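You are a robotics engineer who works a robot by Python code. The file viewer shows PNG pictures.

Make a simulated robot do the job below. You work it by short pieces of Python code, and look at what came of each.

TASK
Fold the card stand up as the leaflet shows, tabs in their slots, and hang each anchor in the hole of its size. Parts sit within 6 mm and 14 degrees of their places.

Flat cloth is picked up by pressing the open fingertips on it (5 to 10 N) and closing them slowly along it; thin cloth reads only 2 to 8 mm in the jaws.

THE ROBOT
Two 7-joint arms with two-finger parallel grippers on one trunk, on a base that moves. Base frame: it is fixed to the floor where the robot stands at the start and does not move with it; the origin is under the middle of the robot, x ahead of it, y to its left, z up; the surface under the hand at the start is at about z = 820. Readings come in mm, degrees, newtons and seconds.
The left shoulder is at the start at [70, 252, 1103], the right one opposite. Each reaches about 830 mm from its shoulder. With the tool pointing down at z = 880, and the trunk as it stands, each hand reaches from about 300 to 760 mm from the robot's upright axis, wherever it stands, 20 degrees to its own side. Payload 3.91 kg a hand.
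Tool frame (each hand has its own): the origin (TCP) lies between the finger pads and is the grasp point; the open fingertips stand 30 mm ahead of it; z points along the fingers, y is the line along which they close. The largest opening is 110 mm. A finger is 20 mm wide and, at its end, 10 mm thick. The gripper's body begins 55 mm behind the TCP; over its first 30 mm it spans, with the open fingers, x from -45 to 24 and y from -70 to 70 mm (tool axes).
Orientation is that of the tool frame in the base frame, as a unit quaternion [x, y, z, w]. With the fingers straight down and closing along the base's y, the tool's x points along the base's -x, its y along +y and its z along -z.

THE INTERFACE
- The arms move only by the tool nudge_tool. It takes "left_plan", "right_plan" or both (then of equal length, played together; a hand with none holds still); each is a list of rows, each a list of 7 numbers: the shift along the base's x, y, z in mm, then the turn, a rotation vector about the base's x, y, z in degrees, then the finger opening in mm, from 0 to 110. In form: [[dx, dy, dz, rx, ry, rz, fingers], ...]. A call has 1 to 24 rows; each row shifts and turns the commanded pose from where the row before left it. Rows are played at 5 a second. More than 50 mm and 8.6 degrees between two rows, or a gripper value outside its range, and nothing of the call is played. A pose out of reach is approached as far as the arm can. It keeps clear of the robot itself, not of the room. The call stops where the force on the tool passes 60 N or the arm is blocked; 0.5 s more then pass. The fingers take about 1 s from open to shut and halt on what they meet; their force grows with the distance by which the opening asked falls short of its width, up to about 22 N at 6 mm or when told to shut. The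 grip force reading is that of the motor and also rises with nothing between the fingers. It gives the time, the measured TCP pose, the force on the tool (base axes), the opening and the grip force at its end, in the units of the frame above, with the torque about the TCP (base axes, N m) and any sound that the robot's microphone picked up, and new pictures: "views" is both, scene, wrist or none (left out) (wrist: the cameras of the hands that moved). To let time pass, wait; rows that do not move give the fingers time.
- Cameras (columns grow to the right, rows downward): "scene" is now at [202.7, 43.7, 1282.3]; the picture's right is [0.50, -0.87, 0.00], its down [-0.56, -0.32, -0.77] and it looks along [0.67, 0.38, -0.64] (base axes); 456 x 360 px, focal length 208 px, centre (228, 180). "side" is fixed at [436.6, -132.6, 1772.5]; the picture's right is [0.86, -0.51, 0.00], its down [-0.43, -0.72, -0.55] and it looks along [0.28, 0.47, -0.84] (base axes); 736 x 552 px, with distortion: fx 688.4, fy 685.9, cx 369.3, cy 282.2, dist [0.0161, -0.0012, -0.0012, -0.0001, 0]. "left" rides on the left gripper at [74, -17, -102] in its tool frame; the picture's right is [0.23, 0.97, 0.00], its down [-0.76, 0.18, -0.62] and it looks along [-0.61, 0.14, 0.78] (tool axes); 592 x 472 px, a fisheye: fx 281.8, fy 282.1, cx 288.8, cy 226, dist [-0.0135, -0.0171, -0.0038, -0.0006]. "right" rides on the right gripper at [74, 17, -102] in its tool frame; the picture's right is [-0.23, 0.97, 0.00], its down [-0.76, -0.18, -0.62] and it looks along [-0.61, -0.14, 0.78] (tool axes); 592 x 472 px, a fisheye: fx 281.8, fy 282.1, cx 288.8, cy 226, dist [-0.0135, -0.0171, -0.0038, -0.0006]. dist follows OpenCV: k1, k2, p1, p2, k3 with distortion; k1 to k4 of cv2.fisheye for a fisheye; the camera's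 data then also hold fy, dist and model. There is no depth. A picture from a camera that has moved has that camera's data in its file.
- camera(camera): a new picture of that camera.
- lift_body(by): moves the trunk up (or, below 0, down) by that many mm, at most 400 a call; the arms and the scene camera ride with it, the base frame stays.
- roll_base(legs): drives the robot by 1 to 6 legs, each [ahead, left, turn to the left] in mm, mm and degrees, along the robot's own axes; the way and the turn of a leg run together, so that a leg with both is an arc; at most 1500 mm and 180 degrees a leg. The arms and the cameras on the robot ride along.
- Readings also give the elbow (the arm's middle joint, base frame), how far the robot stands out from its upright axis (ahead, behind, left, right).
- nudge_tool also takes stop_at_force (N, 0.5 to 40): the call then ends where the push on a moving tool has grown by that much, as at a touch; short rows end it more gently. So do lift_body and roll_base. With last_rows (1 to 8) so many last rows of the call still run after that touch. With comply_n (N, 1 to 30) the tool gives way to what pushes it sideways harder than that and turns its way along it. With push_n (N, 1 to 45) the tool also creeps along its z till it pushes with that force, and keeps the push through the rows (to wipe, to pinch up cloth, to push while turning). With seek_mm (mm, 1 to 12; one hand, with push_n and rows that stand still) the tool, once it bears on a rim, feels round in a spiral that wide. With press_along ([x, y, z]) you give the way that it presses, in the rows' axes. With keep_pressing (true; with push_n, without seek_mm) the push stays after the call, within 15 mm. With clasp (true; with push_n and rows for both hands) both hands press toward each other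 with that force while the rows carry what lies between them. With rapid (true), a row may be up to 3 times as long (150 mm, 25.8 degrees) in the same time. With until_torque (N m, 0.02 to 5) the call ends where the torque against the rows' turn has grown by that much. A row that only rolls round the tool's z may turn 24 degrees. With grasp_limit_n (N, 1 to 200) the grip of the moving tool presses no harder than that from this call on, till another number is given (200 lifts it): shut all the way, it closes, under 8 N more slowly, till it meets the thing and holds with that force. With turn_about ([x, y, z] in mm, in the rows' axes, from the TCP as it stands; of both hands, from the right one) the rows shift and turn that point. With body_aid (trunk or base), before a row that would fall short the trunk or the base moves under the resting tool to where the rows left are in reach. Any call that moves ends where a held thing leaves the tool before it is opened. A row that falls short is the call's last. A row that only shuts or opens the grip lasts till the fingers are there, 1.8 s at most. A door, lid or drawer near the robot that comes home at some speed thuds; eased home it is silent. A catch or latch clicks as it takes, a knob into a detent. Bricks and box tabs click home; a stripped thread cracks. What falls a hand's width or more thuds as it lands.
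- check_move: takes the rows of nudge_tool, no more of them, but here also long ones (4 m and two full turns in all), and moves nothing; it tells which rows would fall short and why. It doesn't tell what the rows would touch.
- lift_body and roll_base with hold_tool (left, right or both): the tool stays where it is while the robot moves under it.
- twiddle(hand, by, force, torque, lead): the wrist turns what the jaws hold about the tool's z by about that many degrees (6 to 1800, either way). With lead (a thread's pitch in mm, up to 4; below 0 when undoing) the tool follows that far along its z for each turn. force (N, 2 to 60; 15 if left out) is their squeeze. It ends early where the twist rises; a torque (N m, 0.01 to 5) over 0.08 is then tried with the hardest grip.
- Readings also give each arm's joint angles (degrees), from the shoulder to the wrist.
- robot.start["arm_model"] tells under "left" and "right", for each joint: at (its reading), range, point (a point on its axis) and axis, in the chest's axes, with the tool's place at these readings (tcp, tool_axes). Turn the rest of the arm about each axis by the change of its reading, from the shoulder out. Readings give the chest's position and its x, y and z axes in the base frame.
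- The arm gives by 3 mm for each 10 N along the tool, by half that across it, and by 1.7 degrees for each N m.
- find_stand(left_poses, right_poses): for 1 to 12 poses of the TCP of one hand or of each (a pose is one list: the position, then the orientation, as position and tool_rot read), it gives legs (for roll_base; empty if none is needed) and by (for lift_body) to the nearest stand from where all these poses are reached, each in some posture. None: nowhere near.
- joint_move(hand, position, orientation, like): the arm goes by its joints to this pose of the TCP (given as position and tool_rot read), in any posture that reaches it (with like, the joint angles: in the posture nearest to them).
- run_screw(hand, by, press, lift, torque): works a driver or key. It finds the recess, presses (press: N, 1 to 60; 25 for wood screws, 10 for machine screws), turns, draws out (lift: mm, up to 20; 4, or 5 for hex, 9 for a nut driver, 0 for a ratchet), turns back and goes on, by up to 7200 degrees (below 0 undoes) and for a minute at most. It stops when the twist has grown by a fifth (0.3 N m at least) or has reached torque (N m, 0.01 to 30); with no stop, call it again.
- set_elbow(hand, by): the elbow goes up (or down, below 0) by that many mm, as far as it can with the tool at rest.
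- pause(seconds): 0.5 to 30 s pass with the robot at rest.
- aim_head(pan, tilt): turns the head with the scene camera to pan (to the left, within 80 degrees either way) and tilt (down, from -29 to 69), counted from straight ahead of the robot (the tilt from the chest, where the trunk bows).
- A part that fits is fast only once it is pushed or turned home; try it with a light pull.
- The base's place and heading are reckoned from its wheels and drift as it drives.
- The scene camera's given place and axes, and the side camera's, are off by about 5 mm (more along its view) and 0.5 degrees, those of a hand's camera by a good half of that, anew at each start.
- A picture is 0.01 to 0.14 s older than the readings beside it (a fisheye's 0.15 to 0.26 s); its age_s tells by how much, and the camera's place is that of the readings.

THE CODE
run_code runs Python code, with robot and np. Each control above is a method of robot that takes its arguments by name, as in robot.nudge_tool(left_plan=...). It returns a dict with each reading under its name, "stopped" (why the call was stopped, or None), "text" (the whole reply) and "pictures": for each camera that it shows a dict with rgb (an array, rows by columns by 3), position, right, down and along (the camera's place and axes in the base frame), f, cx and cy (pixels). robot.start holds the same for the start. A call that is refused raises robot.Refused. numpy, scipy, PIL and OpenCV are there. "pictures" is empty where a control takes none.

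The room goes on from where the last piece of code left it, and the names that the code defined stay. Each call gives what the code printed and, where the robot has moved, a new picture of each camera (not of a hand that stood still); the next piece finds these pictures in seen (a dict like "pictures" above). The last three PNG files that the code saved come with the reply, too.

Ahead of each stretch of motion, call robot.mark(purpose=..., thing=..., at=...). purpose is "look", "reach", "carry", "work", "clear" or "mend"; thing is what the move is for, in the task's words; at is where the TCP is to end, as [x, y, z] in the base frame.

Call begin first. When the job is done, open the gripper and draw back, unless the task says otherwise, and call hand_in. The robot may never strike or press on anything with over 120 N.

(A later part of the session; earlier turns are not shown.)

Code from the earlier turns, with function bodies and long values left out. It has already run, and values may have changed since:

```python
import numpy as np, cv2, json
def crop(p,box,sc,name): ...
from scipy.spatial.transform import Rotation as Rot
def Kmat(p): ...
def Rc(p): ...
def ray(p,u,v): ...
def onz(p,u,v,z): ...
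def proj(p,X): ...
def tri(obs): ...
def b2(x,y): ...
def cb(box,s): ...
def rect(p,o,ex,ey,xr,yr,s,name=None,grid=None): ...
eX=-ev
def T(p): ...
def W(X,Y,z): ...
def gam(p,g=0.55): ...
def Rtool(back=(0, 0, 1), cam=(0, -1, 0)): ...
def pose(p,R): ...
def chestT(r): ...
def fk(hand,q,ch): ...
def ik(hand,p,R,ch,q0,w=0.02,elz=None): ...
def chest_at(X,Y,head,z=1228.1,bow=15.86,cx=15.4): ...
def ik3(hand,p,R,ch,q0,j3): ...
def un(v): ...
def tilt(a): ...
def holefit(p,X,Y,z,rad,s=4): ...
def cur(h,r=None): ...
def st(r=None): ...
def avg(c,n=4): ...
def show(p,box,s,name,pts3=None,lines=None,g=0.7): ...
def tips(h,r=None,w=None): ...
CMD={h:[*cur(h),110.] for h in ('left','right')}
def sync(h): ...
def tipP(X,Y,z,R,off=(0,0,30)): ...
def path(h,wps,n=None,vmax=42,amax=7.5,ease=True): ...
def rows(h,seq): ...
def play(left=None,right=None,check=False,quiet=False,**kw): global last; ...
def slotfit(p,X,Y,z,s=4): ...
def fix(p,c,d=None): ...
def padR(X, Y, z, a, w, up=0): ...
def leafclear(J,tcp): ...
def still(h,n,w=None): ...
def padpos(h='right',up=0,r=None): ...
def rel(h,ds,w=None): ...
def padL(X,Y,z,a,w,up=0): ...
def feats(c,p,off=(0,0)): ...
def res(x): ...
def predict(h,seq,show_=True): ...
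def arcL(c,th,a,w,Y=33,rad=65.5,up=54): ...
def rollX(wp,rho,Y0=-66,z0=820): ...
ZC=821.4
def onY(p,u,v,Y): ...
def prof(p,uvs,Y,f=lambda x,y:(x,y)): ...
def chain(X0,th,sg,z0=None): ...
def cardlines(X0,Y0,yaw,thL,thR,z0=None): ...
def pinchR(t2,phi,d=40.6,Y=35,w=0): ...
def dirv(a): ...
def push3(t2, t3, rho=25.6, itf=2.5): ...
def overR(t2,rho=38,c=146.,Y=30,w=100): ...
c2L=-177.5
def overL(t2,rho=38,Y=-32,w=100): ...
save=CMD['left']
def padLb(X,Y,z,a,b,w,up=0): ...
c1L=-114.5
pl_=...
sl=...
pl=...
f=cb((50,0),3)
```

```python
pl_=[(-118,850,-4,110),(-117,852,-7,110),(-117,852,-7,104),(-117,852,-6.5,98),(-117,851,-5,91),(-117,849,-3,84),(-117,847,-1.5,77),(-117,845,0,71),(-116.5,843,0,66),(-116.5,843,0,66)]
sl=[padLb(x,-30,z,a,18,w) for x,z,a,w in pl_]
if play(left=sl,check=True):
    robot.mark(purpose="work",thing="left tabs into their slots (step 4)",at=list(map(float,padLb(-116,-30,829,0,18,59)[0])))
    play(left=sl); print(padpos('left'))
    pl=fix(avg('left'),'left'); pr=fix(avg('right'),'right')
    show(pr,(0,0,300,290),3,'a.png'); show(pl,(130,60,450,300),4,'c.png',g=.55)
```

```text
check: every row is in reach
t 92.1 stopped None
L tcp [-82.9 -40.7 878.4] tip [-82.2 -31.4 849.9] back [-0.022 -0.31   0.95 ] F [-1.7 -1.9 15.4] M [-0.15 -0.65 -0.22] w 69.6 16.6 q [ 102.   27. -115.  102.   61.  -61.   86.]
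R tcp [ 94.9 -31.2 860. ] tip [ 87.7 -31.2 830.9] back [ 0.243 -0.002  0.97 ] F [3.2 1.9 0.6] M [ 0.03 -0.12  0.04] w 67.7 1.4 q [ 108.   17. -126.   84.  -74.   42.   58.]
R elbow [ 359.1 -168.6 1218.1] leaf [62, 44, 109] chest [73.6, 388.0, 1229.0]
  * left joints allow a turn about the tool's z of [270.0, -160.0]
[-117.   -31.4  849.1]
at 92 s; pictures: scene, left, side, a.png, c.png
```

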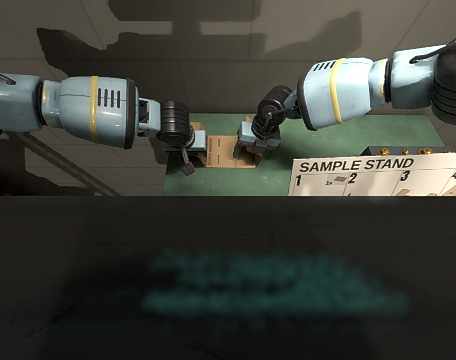

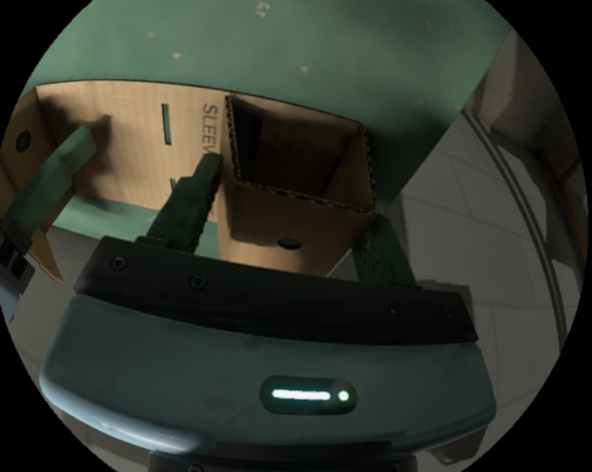

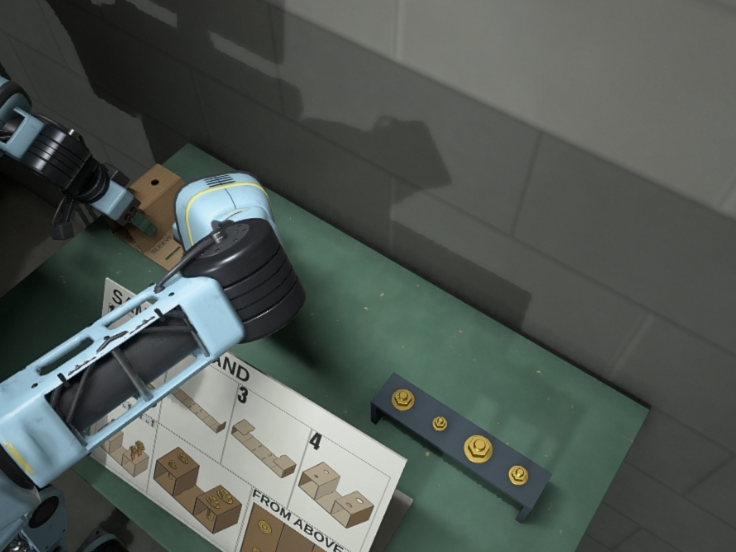

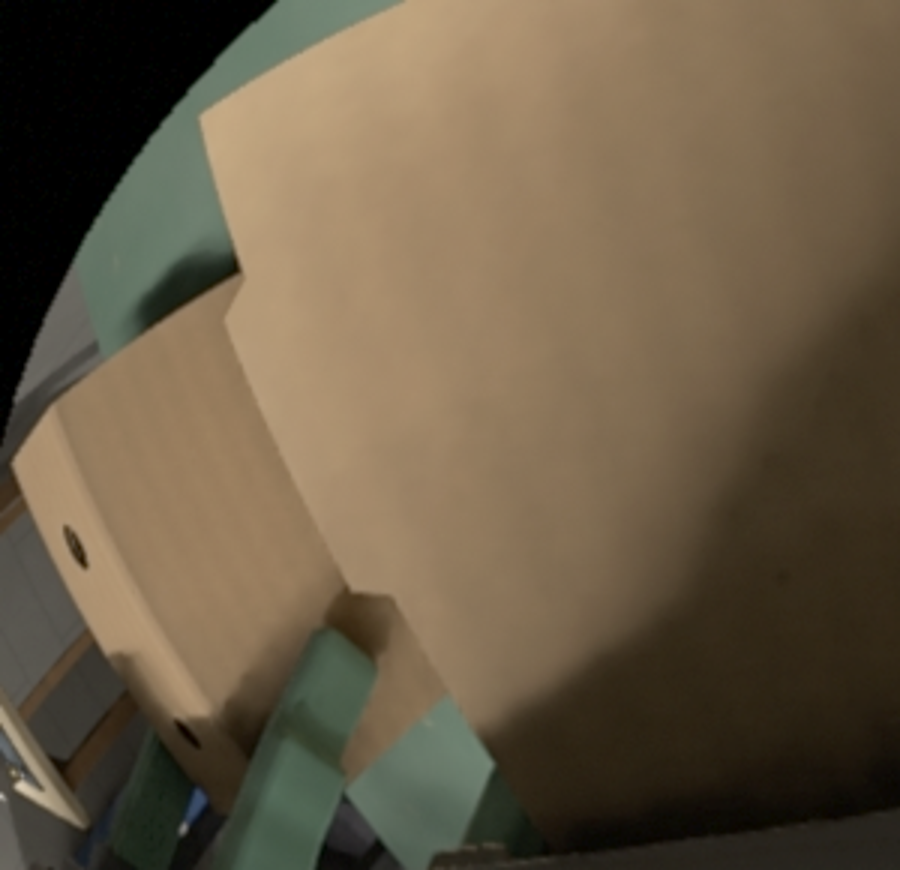

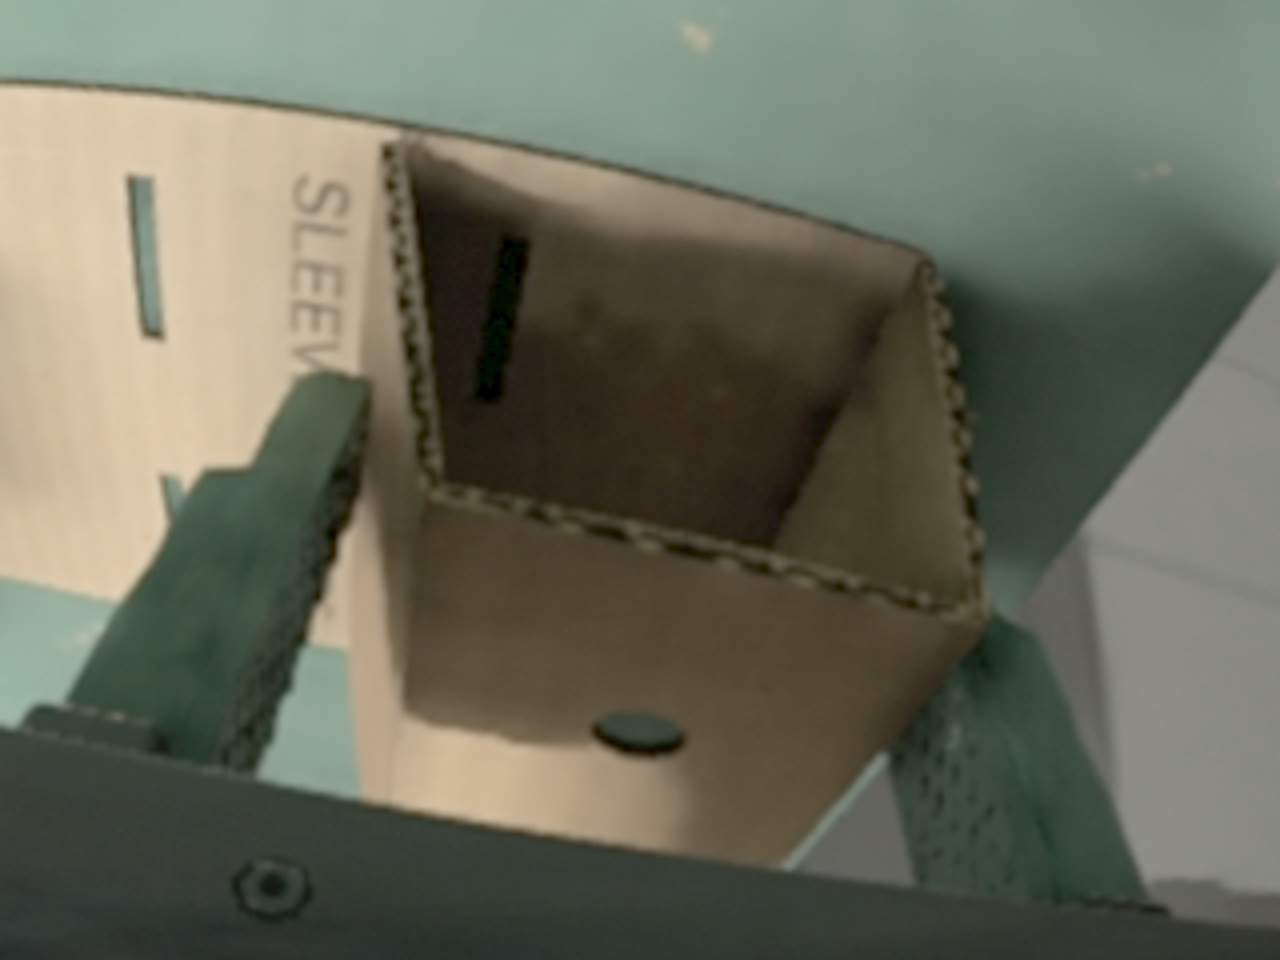

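```python
pl_=[(-116.5,846,66),(-116.5,848.3,66),(-116.3,848.5,63),(-116.2,848.5,60),(-115.5,848.5,57),(-115.5,848.5,57)]
sl=[padLb(x,-30,z,0,18,w) for x,z,w in pl_]
play(left=sl); print(padpos('left'))
pl=fix(avg('left'),'left')
show(pl,(130,60,450,300),4,'c.png',g=.5)
```

```text
t 93.6 stopped None
L tcp [-87.3 -41.1 877.3] tip [-87.5 -31.8 848.8] back [ 0.007 -0.31   0.951] F [-2.5 -1.4  1.2] M [-0.01  0.04 -0.13] w 59.0 7.0 q [ 102.   27. -115.  102.   61.  -62.   86.]
R tcp [ 94.2 -30.7 860.6] tip [ 86.9 -30.6 831.5] back [ 0.245 -0.002  0.97 ] F [ 2.6  0.5 -0.9] M [ 0.08 -0.07 -0.01] w 67.6 0.9 q [ 108.   17. -126.   84.  -74.   42.   58.]
R elbow [ 357.4 -168.9 1219.3] leaf [63, 44, 108] chest [72.6, 389.4, 1229.4]
  * left joints allow a turn about the tool's z of [270.0, -160.0]
  * heard click, click
[-117.   -31.9  848.9]
at 94 s; pictures: scene, left, side, c.png
```

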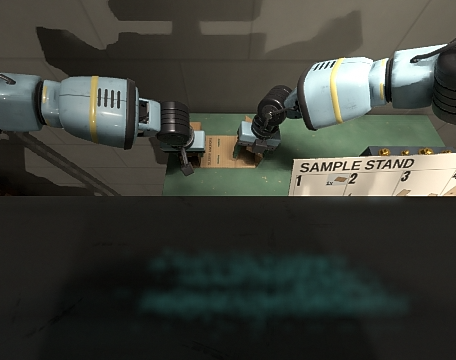

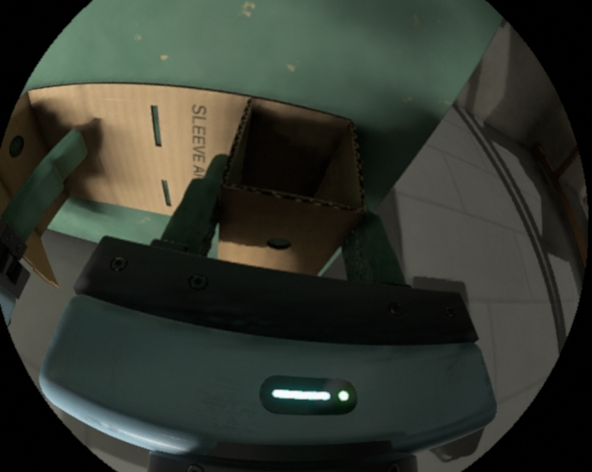

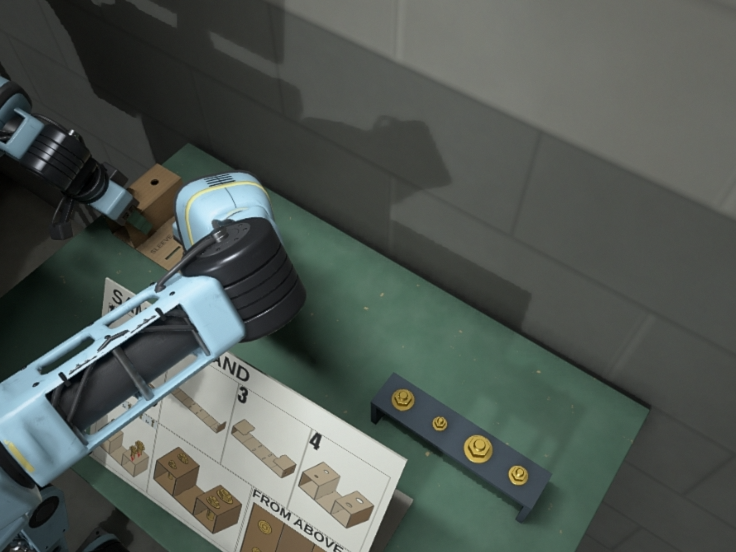

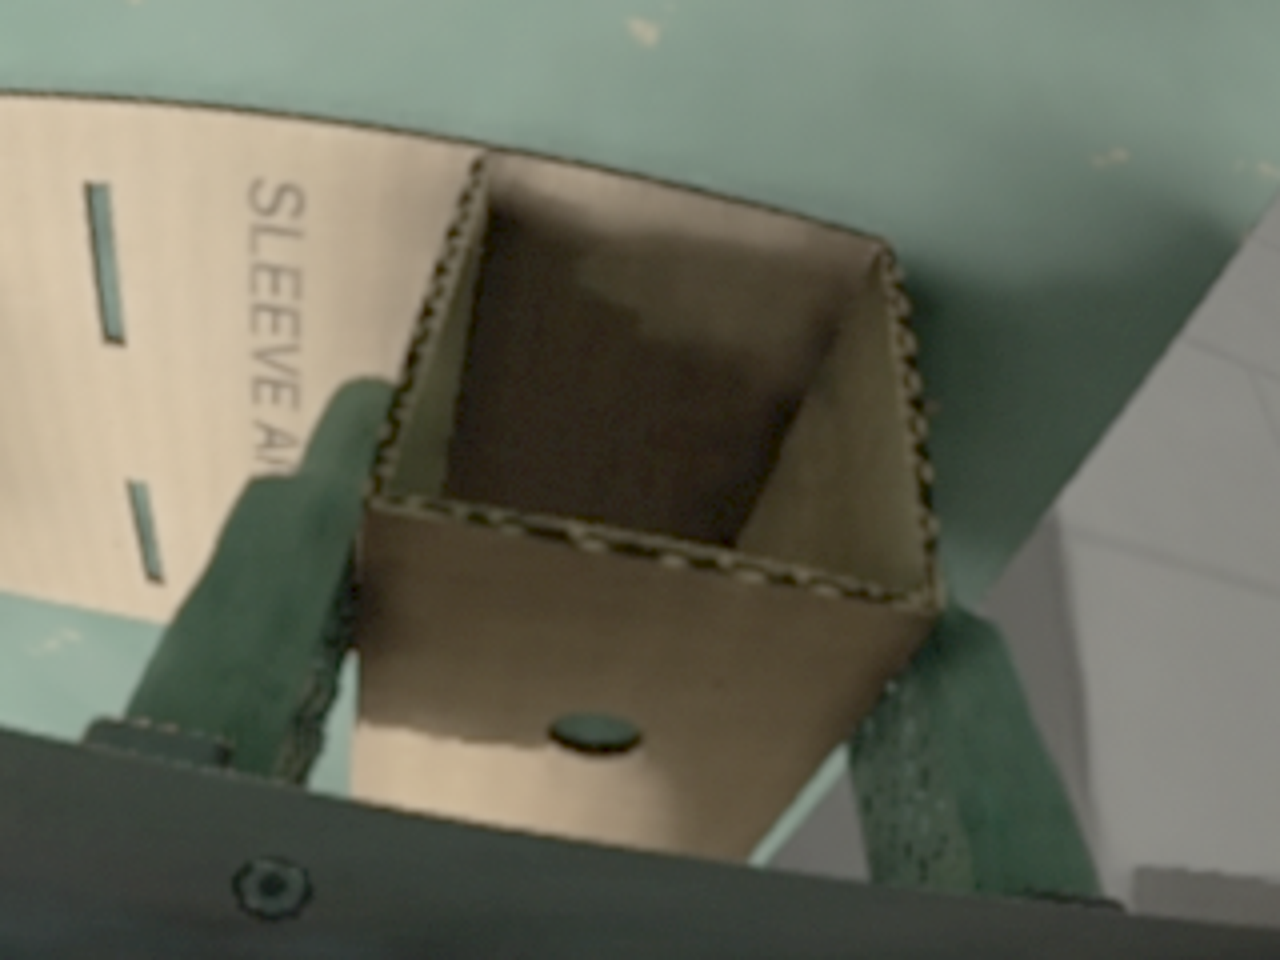

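```python
GL=lambda z:[padLb(-115.5,-30,z,0,18,57)[0],padLb(-115.5,-30,z,0,18,57)[1],53.5]
robot.mark(purpose="work",thing="left tabs, pressed home",at=list(map(float,GL(845.5)[0])))
play(left=[GL(848.5),GL(847),GL(845.5),GL(845.5)])
sl=[GL(847),GL(848.5),GL(848.5),GL(848.5),GL(848.5)]+[rollX(GL(848.5),8*t,Y0=-63) for t in (.1,.35,.65,.9,1)]
sr=path('right',[padR(127,-25,829,14,80),padR(128,35,829,14,104),padR(126,45,824.5,14,106)],n=10)
if predict('right',sr)>12 and play(left=sl,right=sr,check=True):
    robot.mark(purpose="reach",thing="right wing, from outside (step 4)",at=list(map(float,sr[-1][0])))
    play(left=sl,right=sr); print(padpos())
    ps=fix(avg('scene'),'scene'); pl=fix(avg('left'),'left'); pr=fix(avg('right'),'right')
    show(pr,(20,30,470,320),3,'a.png'); show(ps,(110,80,290,190),8,'b.png'); show(pl,(0,30,450,320),3,'c.png')
```

```text
t 94.6 stopped None
L tcp [-87.7 -40.9 877.1] tip [-88.  -31.6 848.6] back [ 0.01  -0.311  0.95 ] F [-2.  -0.9  7.1] M [-0.04  0.18 -0.11] w 58.6 18.7 q [ 102.   27. -115.  102.   61.  -63.   86.]
R tcp [ 94.1 -31.2 860.5] tip [ 86.7 -31.2 831.4] back [ 0.247 -0.     0.969] F [ 1.8  0.7 -0.5] M [-0.   -0.05 -0.02] w 67.3 0.9 q [ 108.   17. -126.   84.  -74.   42.   58.]
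R elbow [ 357.5 -169.4 1219.2] leaf [63, 44, 108] chest [72.2, 389.1, 1229.6]
  * left joints allow a turn about the tool's z of [270.0, -160.0]
pred right leaf [44, 48, 53, 53, 49, 45, 41, 37, 32, 29] q end [ 101.   10. -117.   58.  -67.   54.   41.]
check: every row is in reach
t 97.2 stopped None
L tcp [-86.2 -48.8 880.2] tip [-86.4 -35.6 853.2] back [ 0.006 -0.437  0.899] F [0.1 1.3 1.3] M [-0.04  0.02 -0.01] w 58.4 18.7 q [ 102.   28. -116.  108.   48.  -65.   96.]
R tcp [ 81.9  46.5 867.2] tip [ 74.5  46.4 838.1] back [0.245 0.006 0.97 ] F [-0.3  0.6  0.4] M [-0.01  0.03  0.  ] w 107.3 0.0 q [ 101.    9. -118.   58.  -65.   54.   40.]
R elbow [ 310.8 -164.5 1183.9] leaf [31, 30, 185] chest [72.6, 389.4, 1229.5]
  * left joints allow a turn about the tool's z of [290.0, -160.0]
  * right joints allow a turn about the tool's z of [140.0, -210.0]
[126.6  46.4 825. ]
at 97 s; pictures: scene, right, left, side, a.png, b.png, c.png
```

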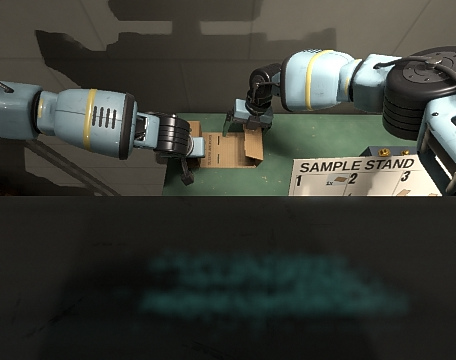

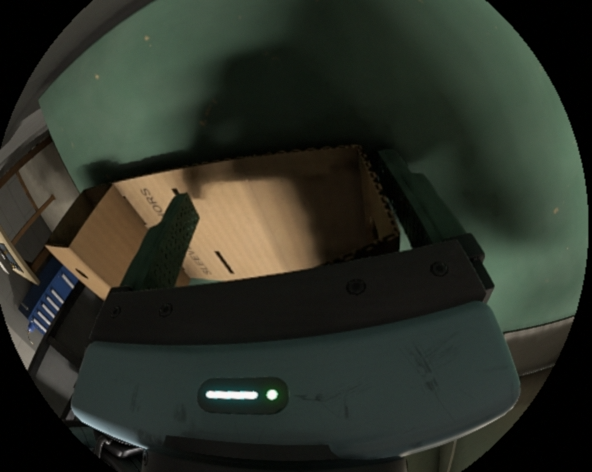

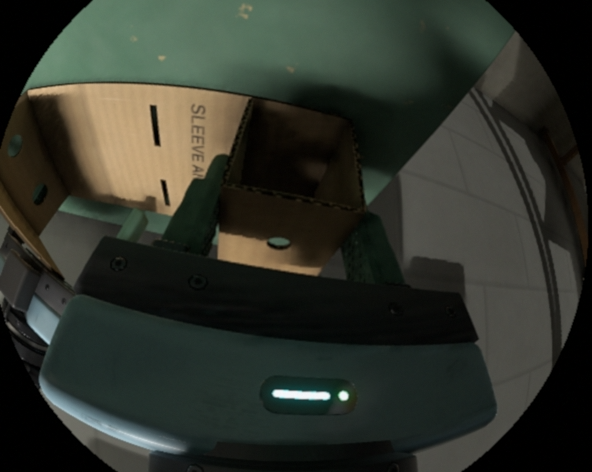

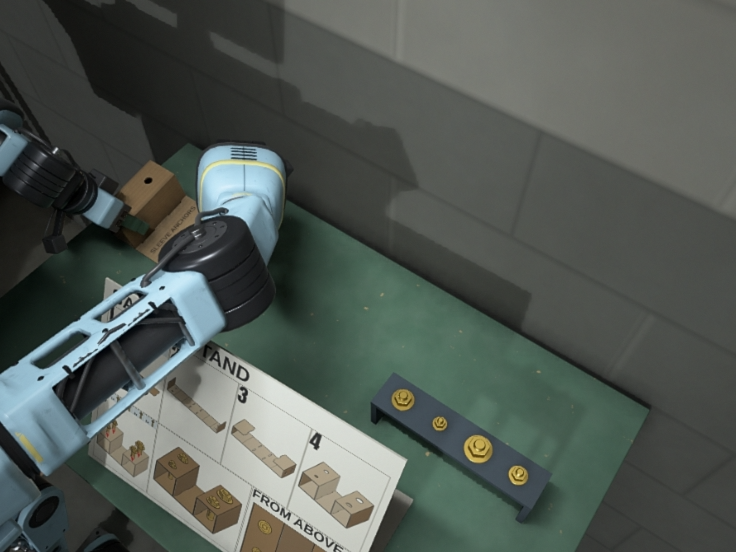

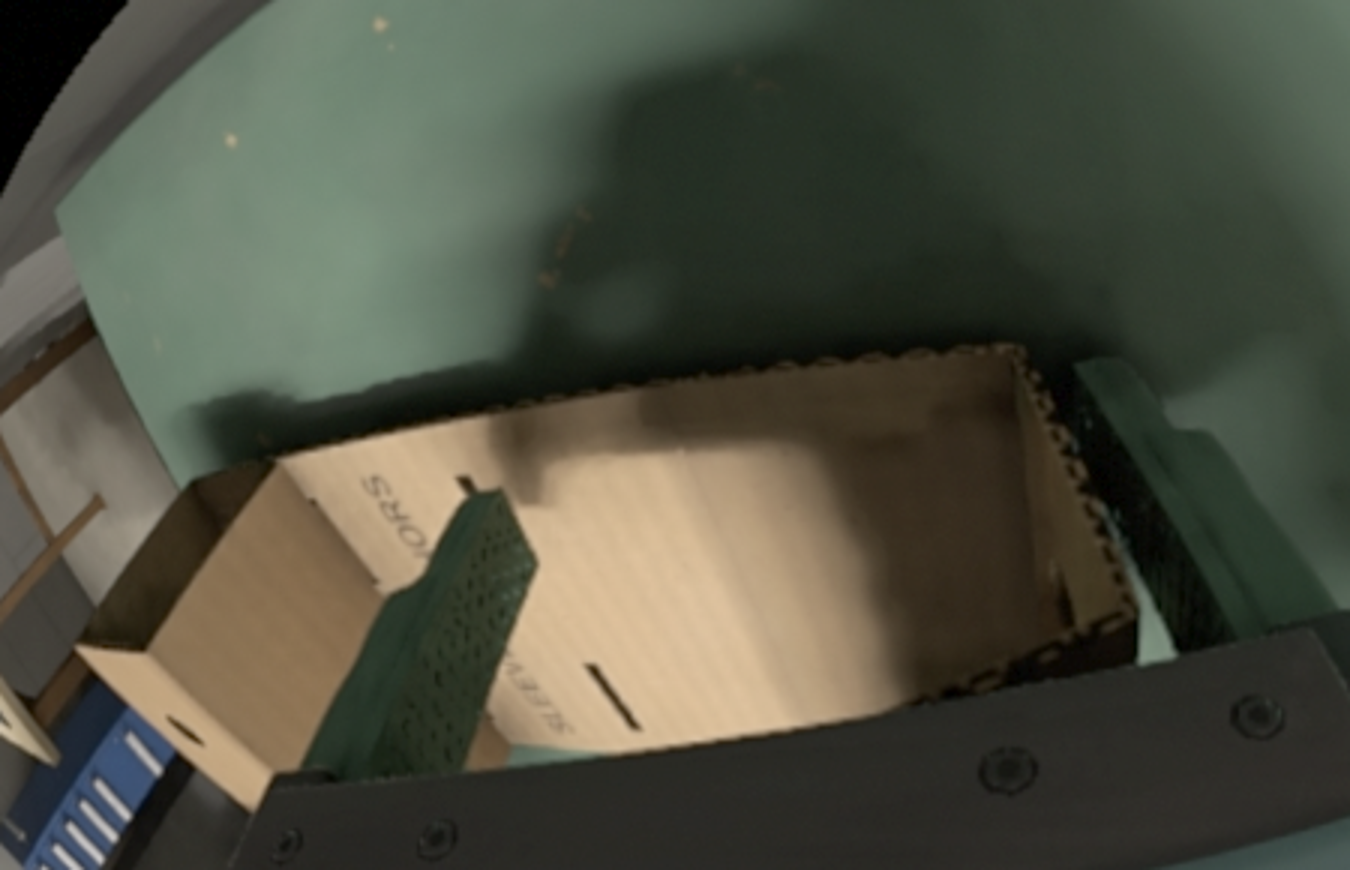

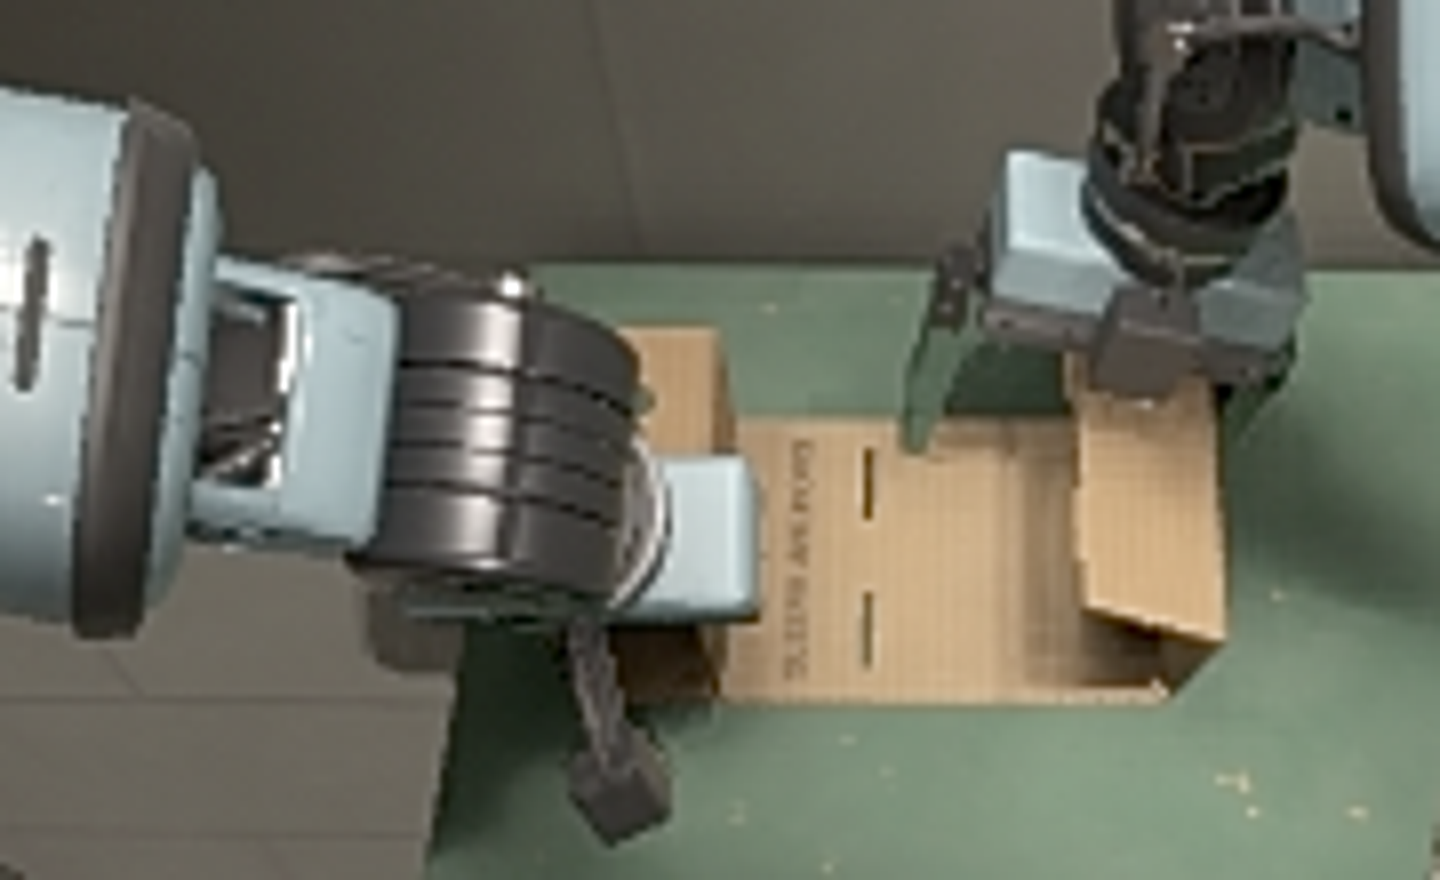

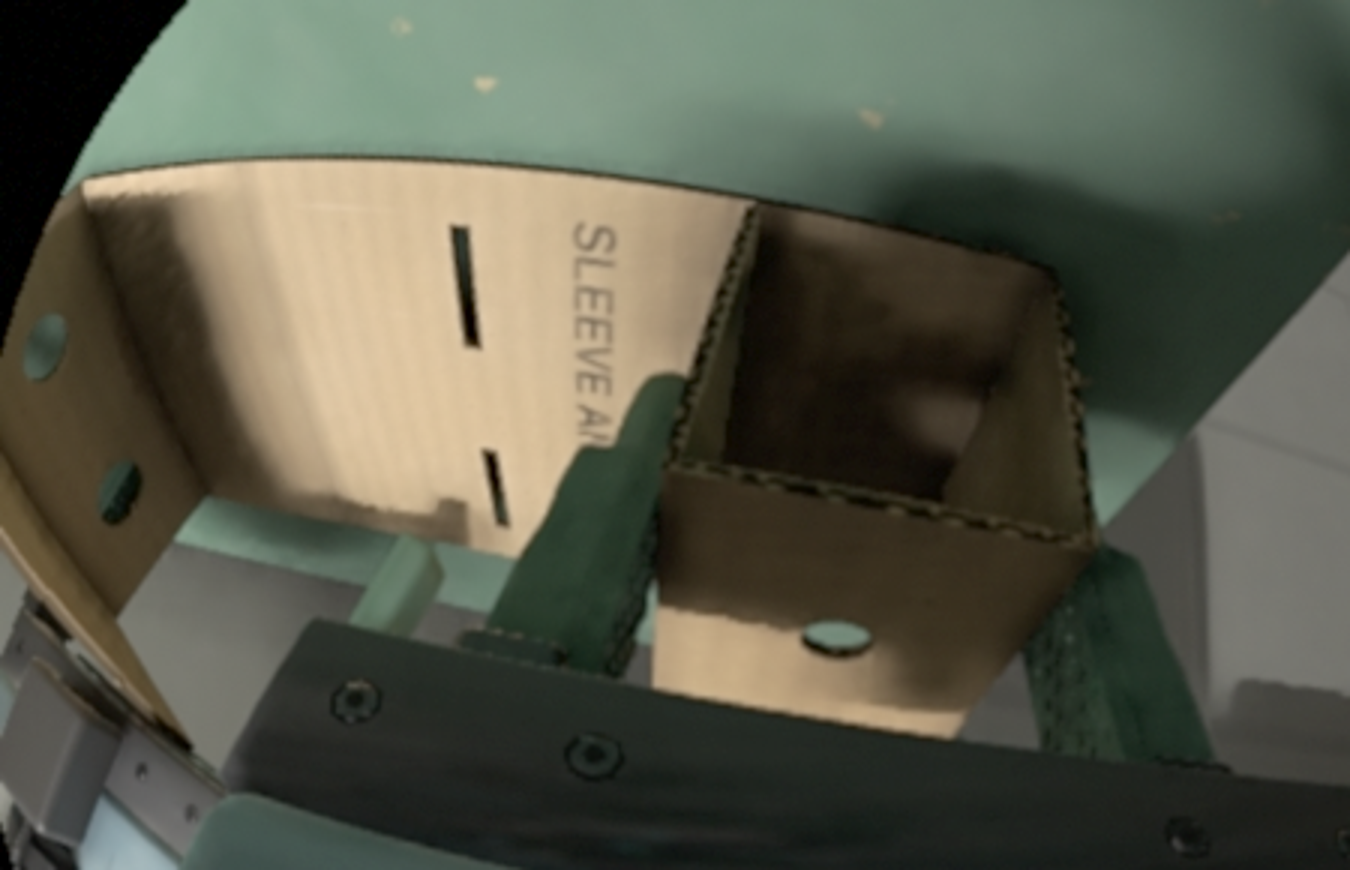

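```python
c1R=55.0
pl_=[(0,1,-3,13,108),(1,1,2.5,13,110),(7,.8,3,13,110),(14,.55,3,13,110),(22,.3,3,13,110),(31,.1,3,13,110),(40,0,3,13,110),(49,0,3,13,110),(58,0,2.5,13,110),(66,0,2,13,110),(73,0,2,13,110),(78,0,1.5,13,107),(82,0,1.5,14,102),(85,0,1.5,17,97)]
sr=[padR(c1R+64*np.cos(np.radians(t))+1.4-i,45,ZC+64*np.sin(np.radians(t))+15.5*k,np.interp(t,[25,85],[14,2]),w,up=u) for t,k,i,u,w in pl_]
sl=[rollX(GL(848.5-(k==0)*.8),8*k,Y0=-63) for t,k,i,u,w in pl_]
if predict('right',sr)>12 and play(left=sl,right=sr,check=True):
    robot.mark(purpose="work",thing="right wing, rolled over (step 4)",at=list(map(float,sr[-1][0])))
    play(left=sl,right=sr); print(padpos())
    ps=fix(avg('scene'),'scene'); pl=fix(avg('left'),'left'); pr=fix(avg('right'),'right')
    ln=cardlines(-30,2,0,(90,90,90),(85,74,62))
    show(pr,(20,30,470,320),3,'a.png',lines=ln); show(pl,(0,30,450,320),3,'c.png',lines=ln)
```

```text
pred right leaf [31, 31, 33, 36, 38, 42, 45, 48, 50, 50, 49, 48, 46, 43] q end [ 104.   -8. -122.   44.  -66.   66.   47.]
check: every row is in reach
t 100.3 stopped None
L tcp [-87.7 -40.6 876.8] tip [-88.4 -31.2 848.3] back [ 0.022 -0.311  0.95 ] F [-3.1 -1.2  3.2] M [-0.16  0.22  0.16] w 58.4 18.4 q [ 103.   27. -116.  102.   61.  -63.   87.]
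R tcp [ 12.8  44.7 900.5] tip [ 11.7  44.6 870.5] back [0.037 0.003 0.999] F [2.7 0.5 1.4] M [-0.02 -0.09  0.02] w 97.2 1.1 q [ 104.   -8. -121.   44.  -66.   66.   47.]
R elbow [ 215.3 -170.1 1197. ] leaf [43, 43, 211] chest [72.3, 389.4, 1229.3]
  * left joints allow a turn about the tool's z of [270.0, -160.0]
  * right joints allow a turn about the tool's z of [130.0, -220.0]
[ 60.3  44.8 868.7]
at 100 s; pictures: scene, right, left, side, a.png, c.png
```

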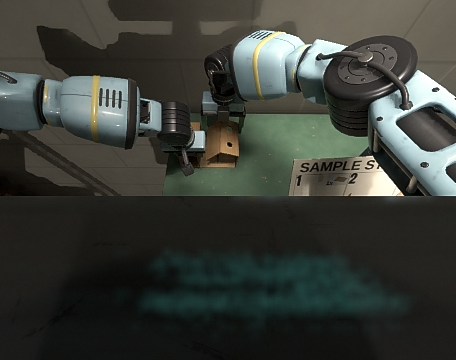

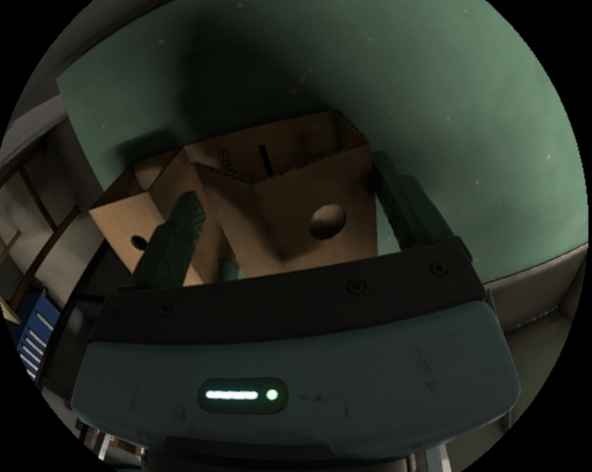

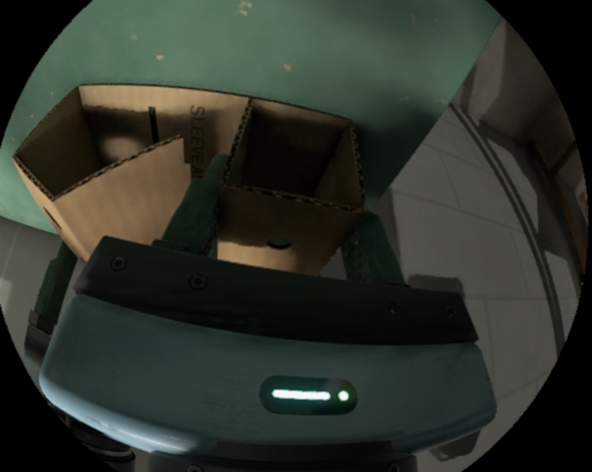

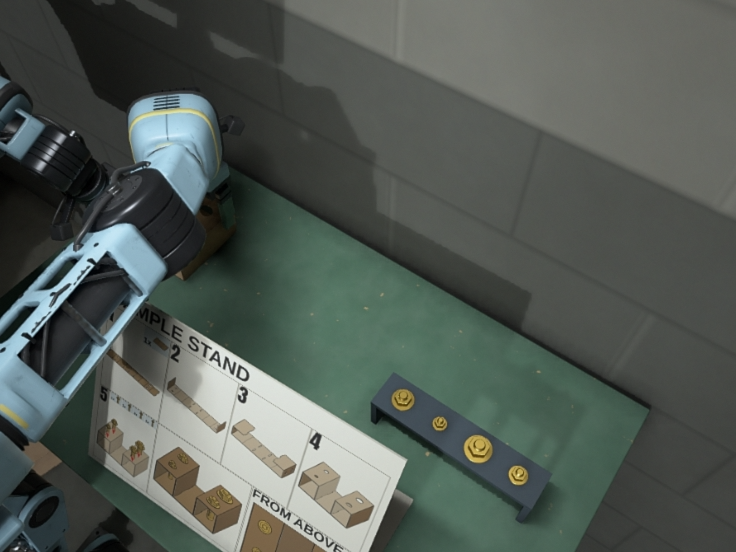

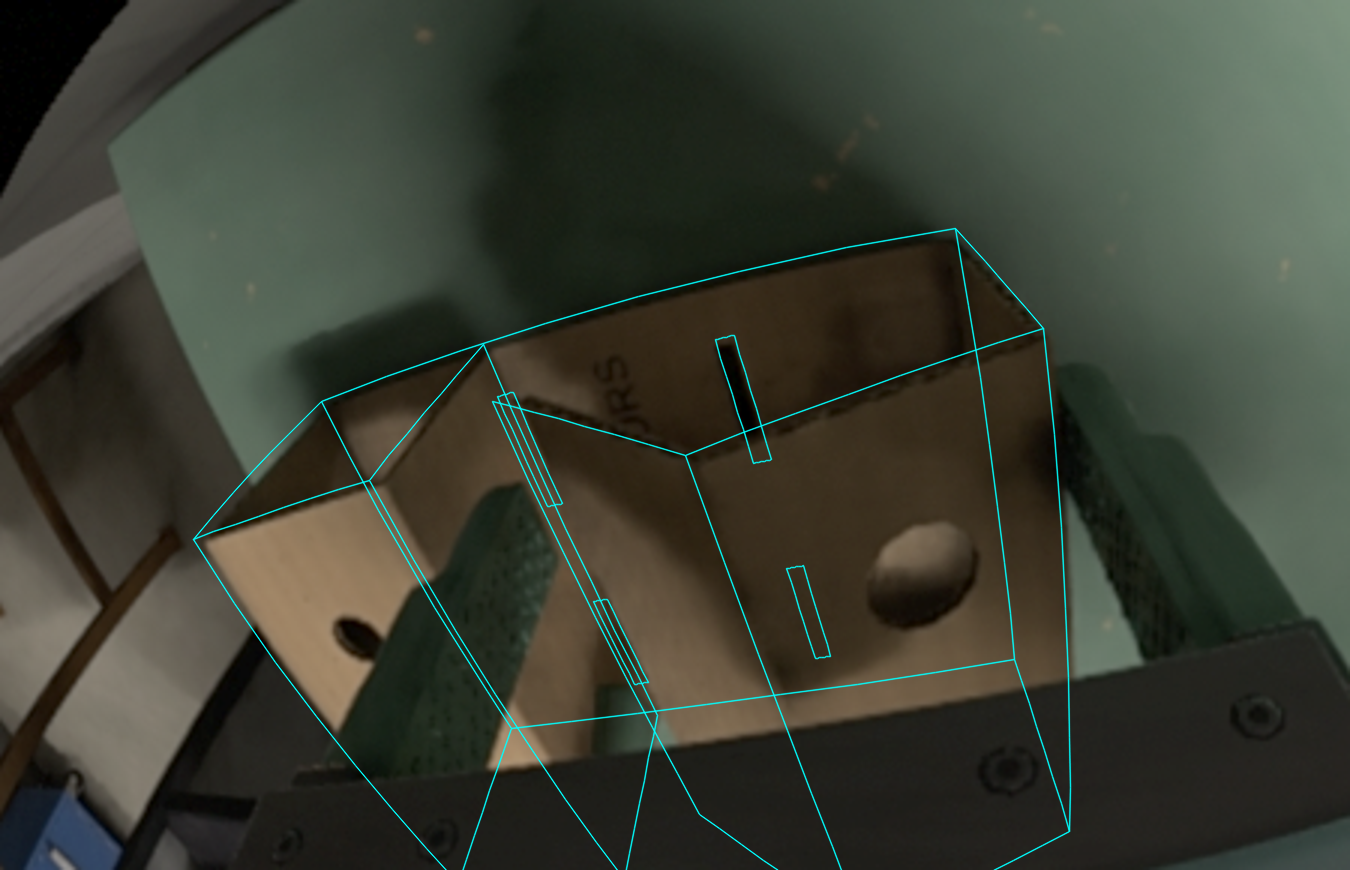

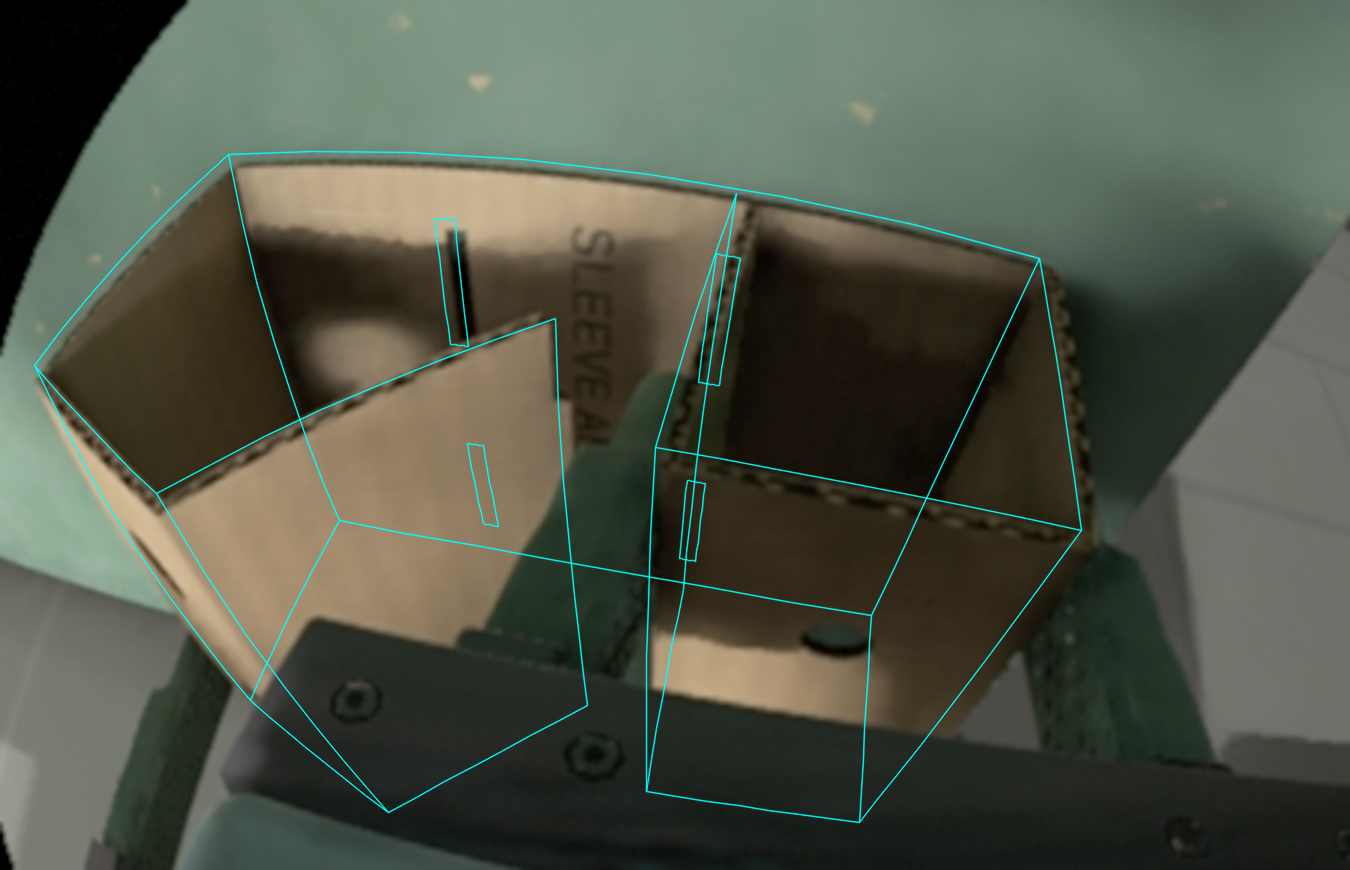

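```python
pl_=[(59.5,866,2,95),(58.5,862.5,2,90),(57.5,859,1.5,85),(57,856,1,80),(56.5,854,.5,75),(56,853,0,70),(56,853,0,70)]
sr=[padR(x,45,z,a,w) for x,z,a,w in pl_]
if predict('right',sr)>12 and play(right=sr,check=True):
    robot.mark(purpose="work",thing="right tabs into their slots (step 4)",at=list(map(float,padR(55,45,849,0,59)[0])))
    play(right=sr); print(padpos())
    pl=fix(avg('left'),'left'); pr=fix(avg('right'),'right')
    show(pr,(100,50,420,290),4,'a.png',g=.5); show(pl,(0,50,320,290),4,'c.png',g=.55)
```

```text
pred right leaf [41, 39, 36, 34, 33, 32, 32] q end [ 102.   -8. -123.   41.  -67.   66.   46.]
check: every row is in reach
t 101.8 stopped None
L tcp [-87.2 -40.6 876.9] tip [-87.6 -31.2 848.4] back [ 0.012 -0.313  0.95 ] F [-1.2 -0.2  3.2] M [-0.11  0.12  0.05] w 58.4 19.3 q [ 103.   27. -116.  102.   61.  -63.   87.]
R tcp [ 19.   44.6 884.4] tip [ 19.   44.6 854.4] back [0.    0.002 1.   ] F [ 0.4 -0.2  0.1] M [-0.02 -0.06  0.05] w 69.2 0.8 q [ 102.   -8. -122.   42.  -67.   66.   47.]
R elbow [ 209.9 -172.2 1186.1] leaf [33, 32, 211] chest [72.5, 389.5, 1229.3]
  * right joints allow a turn about the tool's z of [130.0, -220.0]
[ 53.6  44.6 854.4]
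at 102 s; pictures: scene, right, side, a.png, c.png
```

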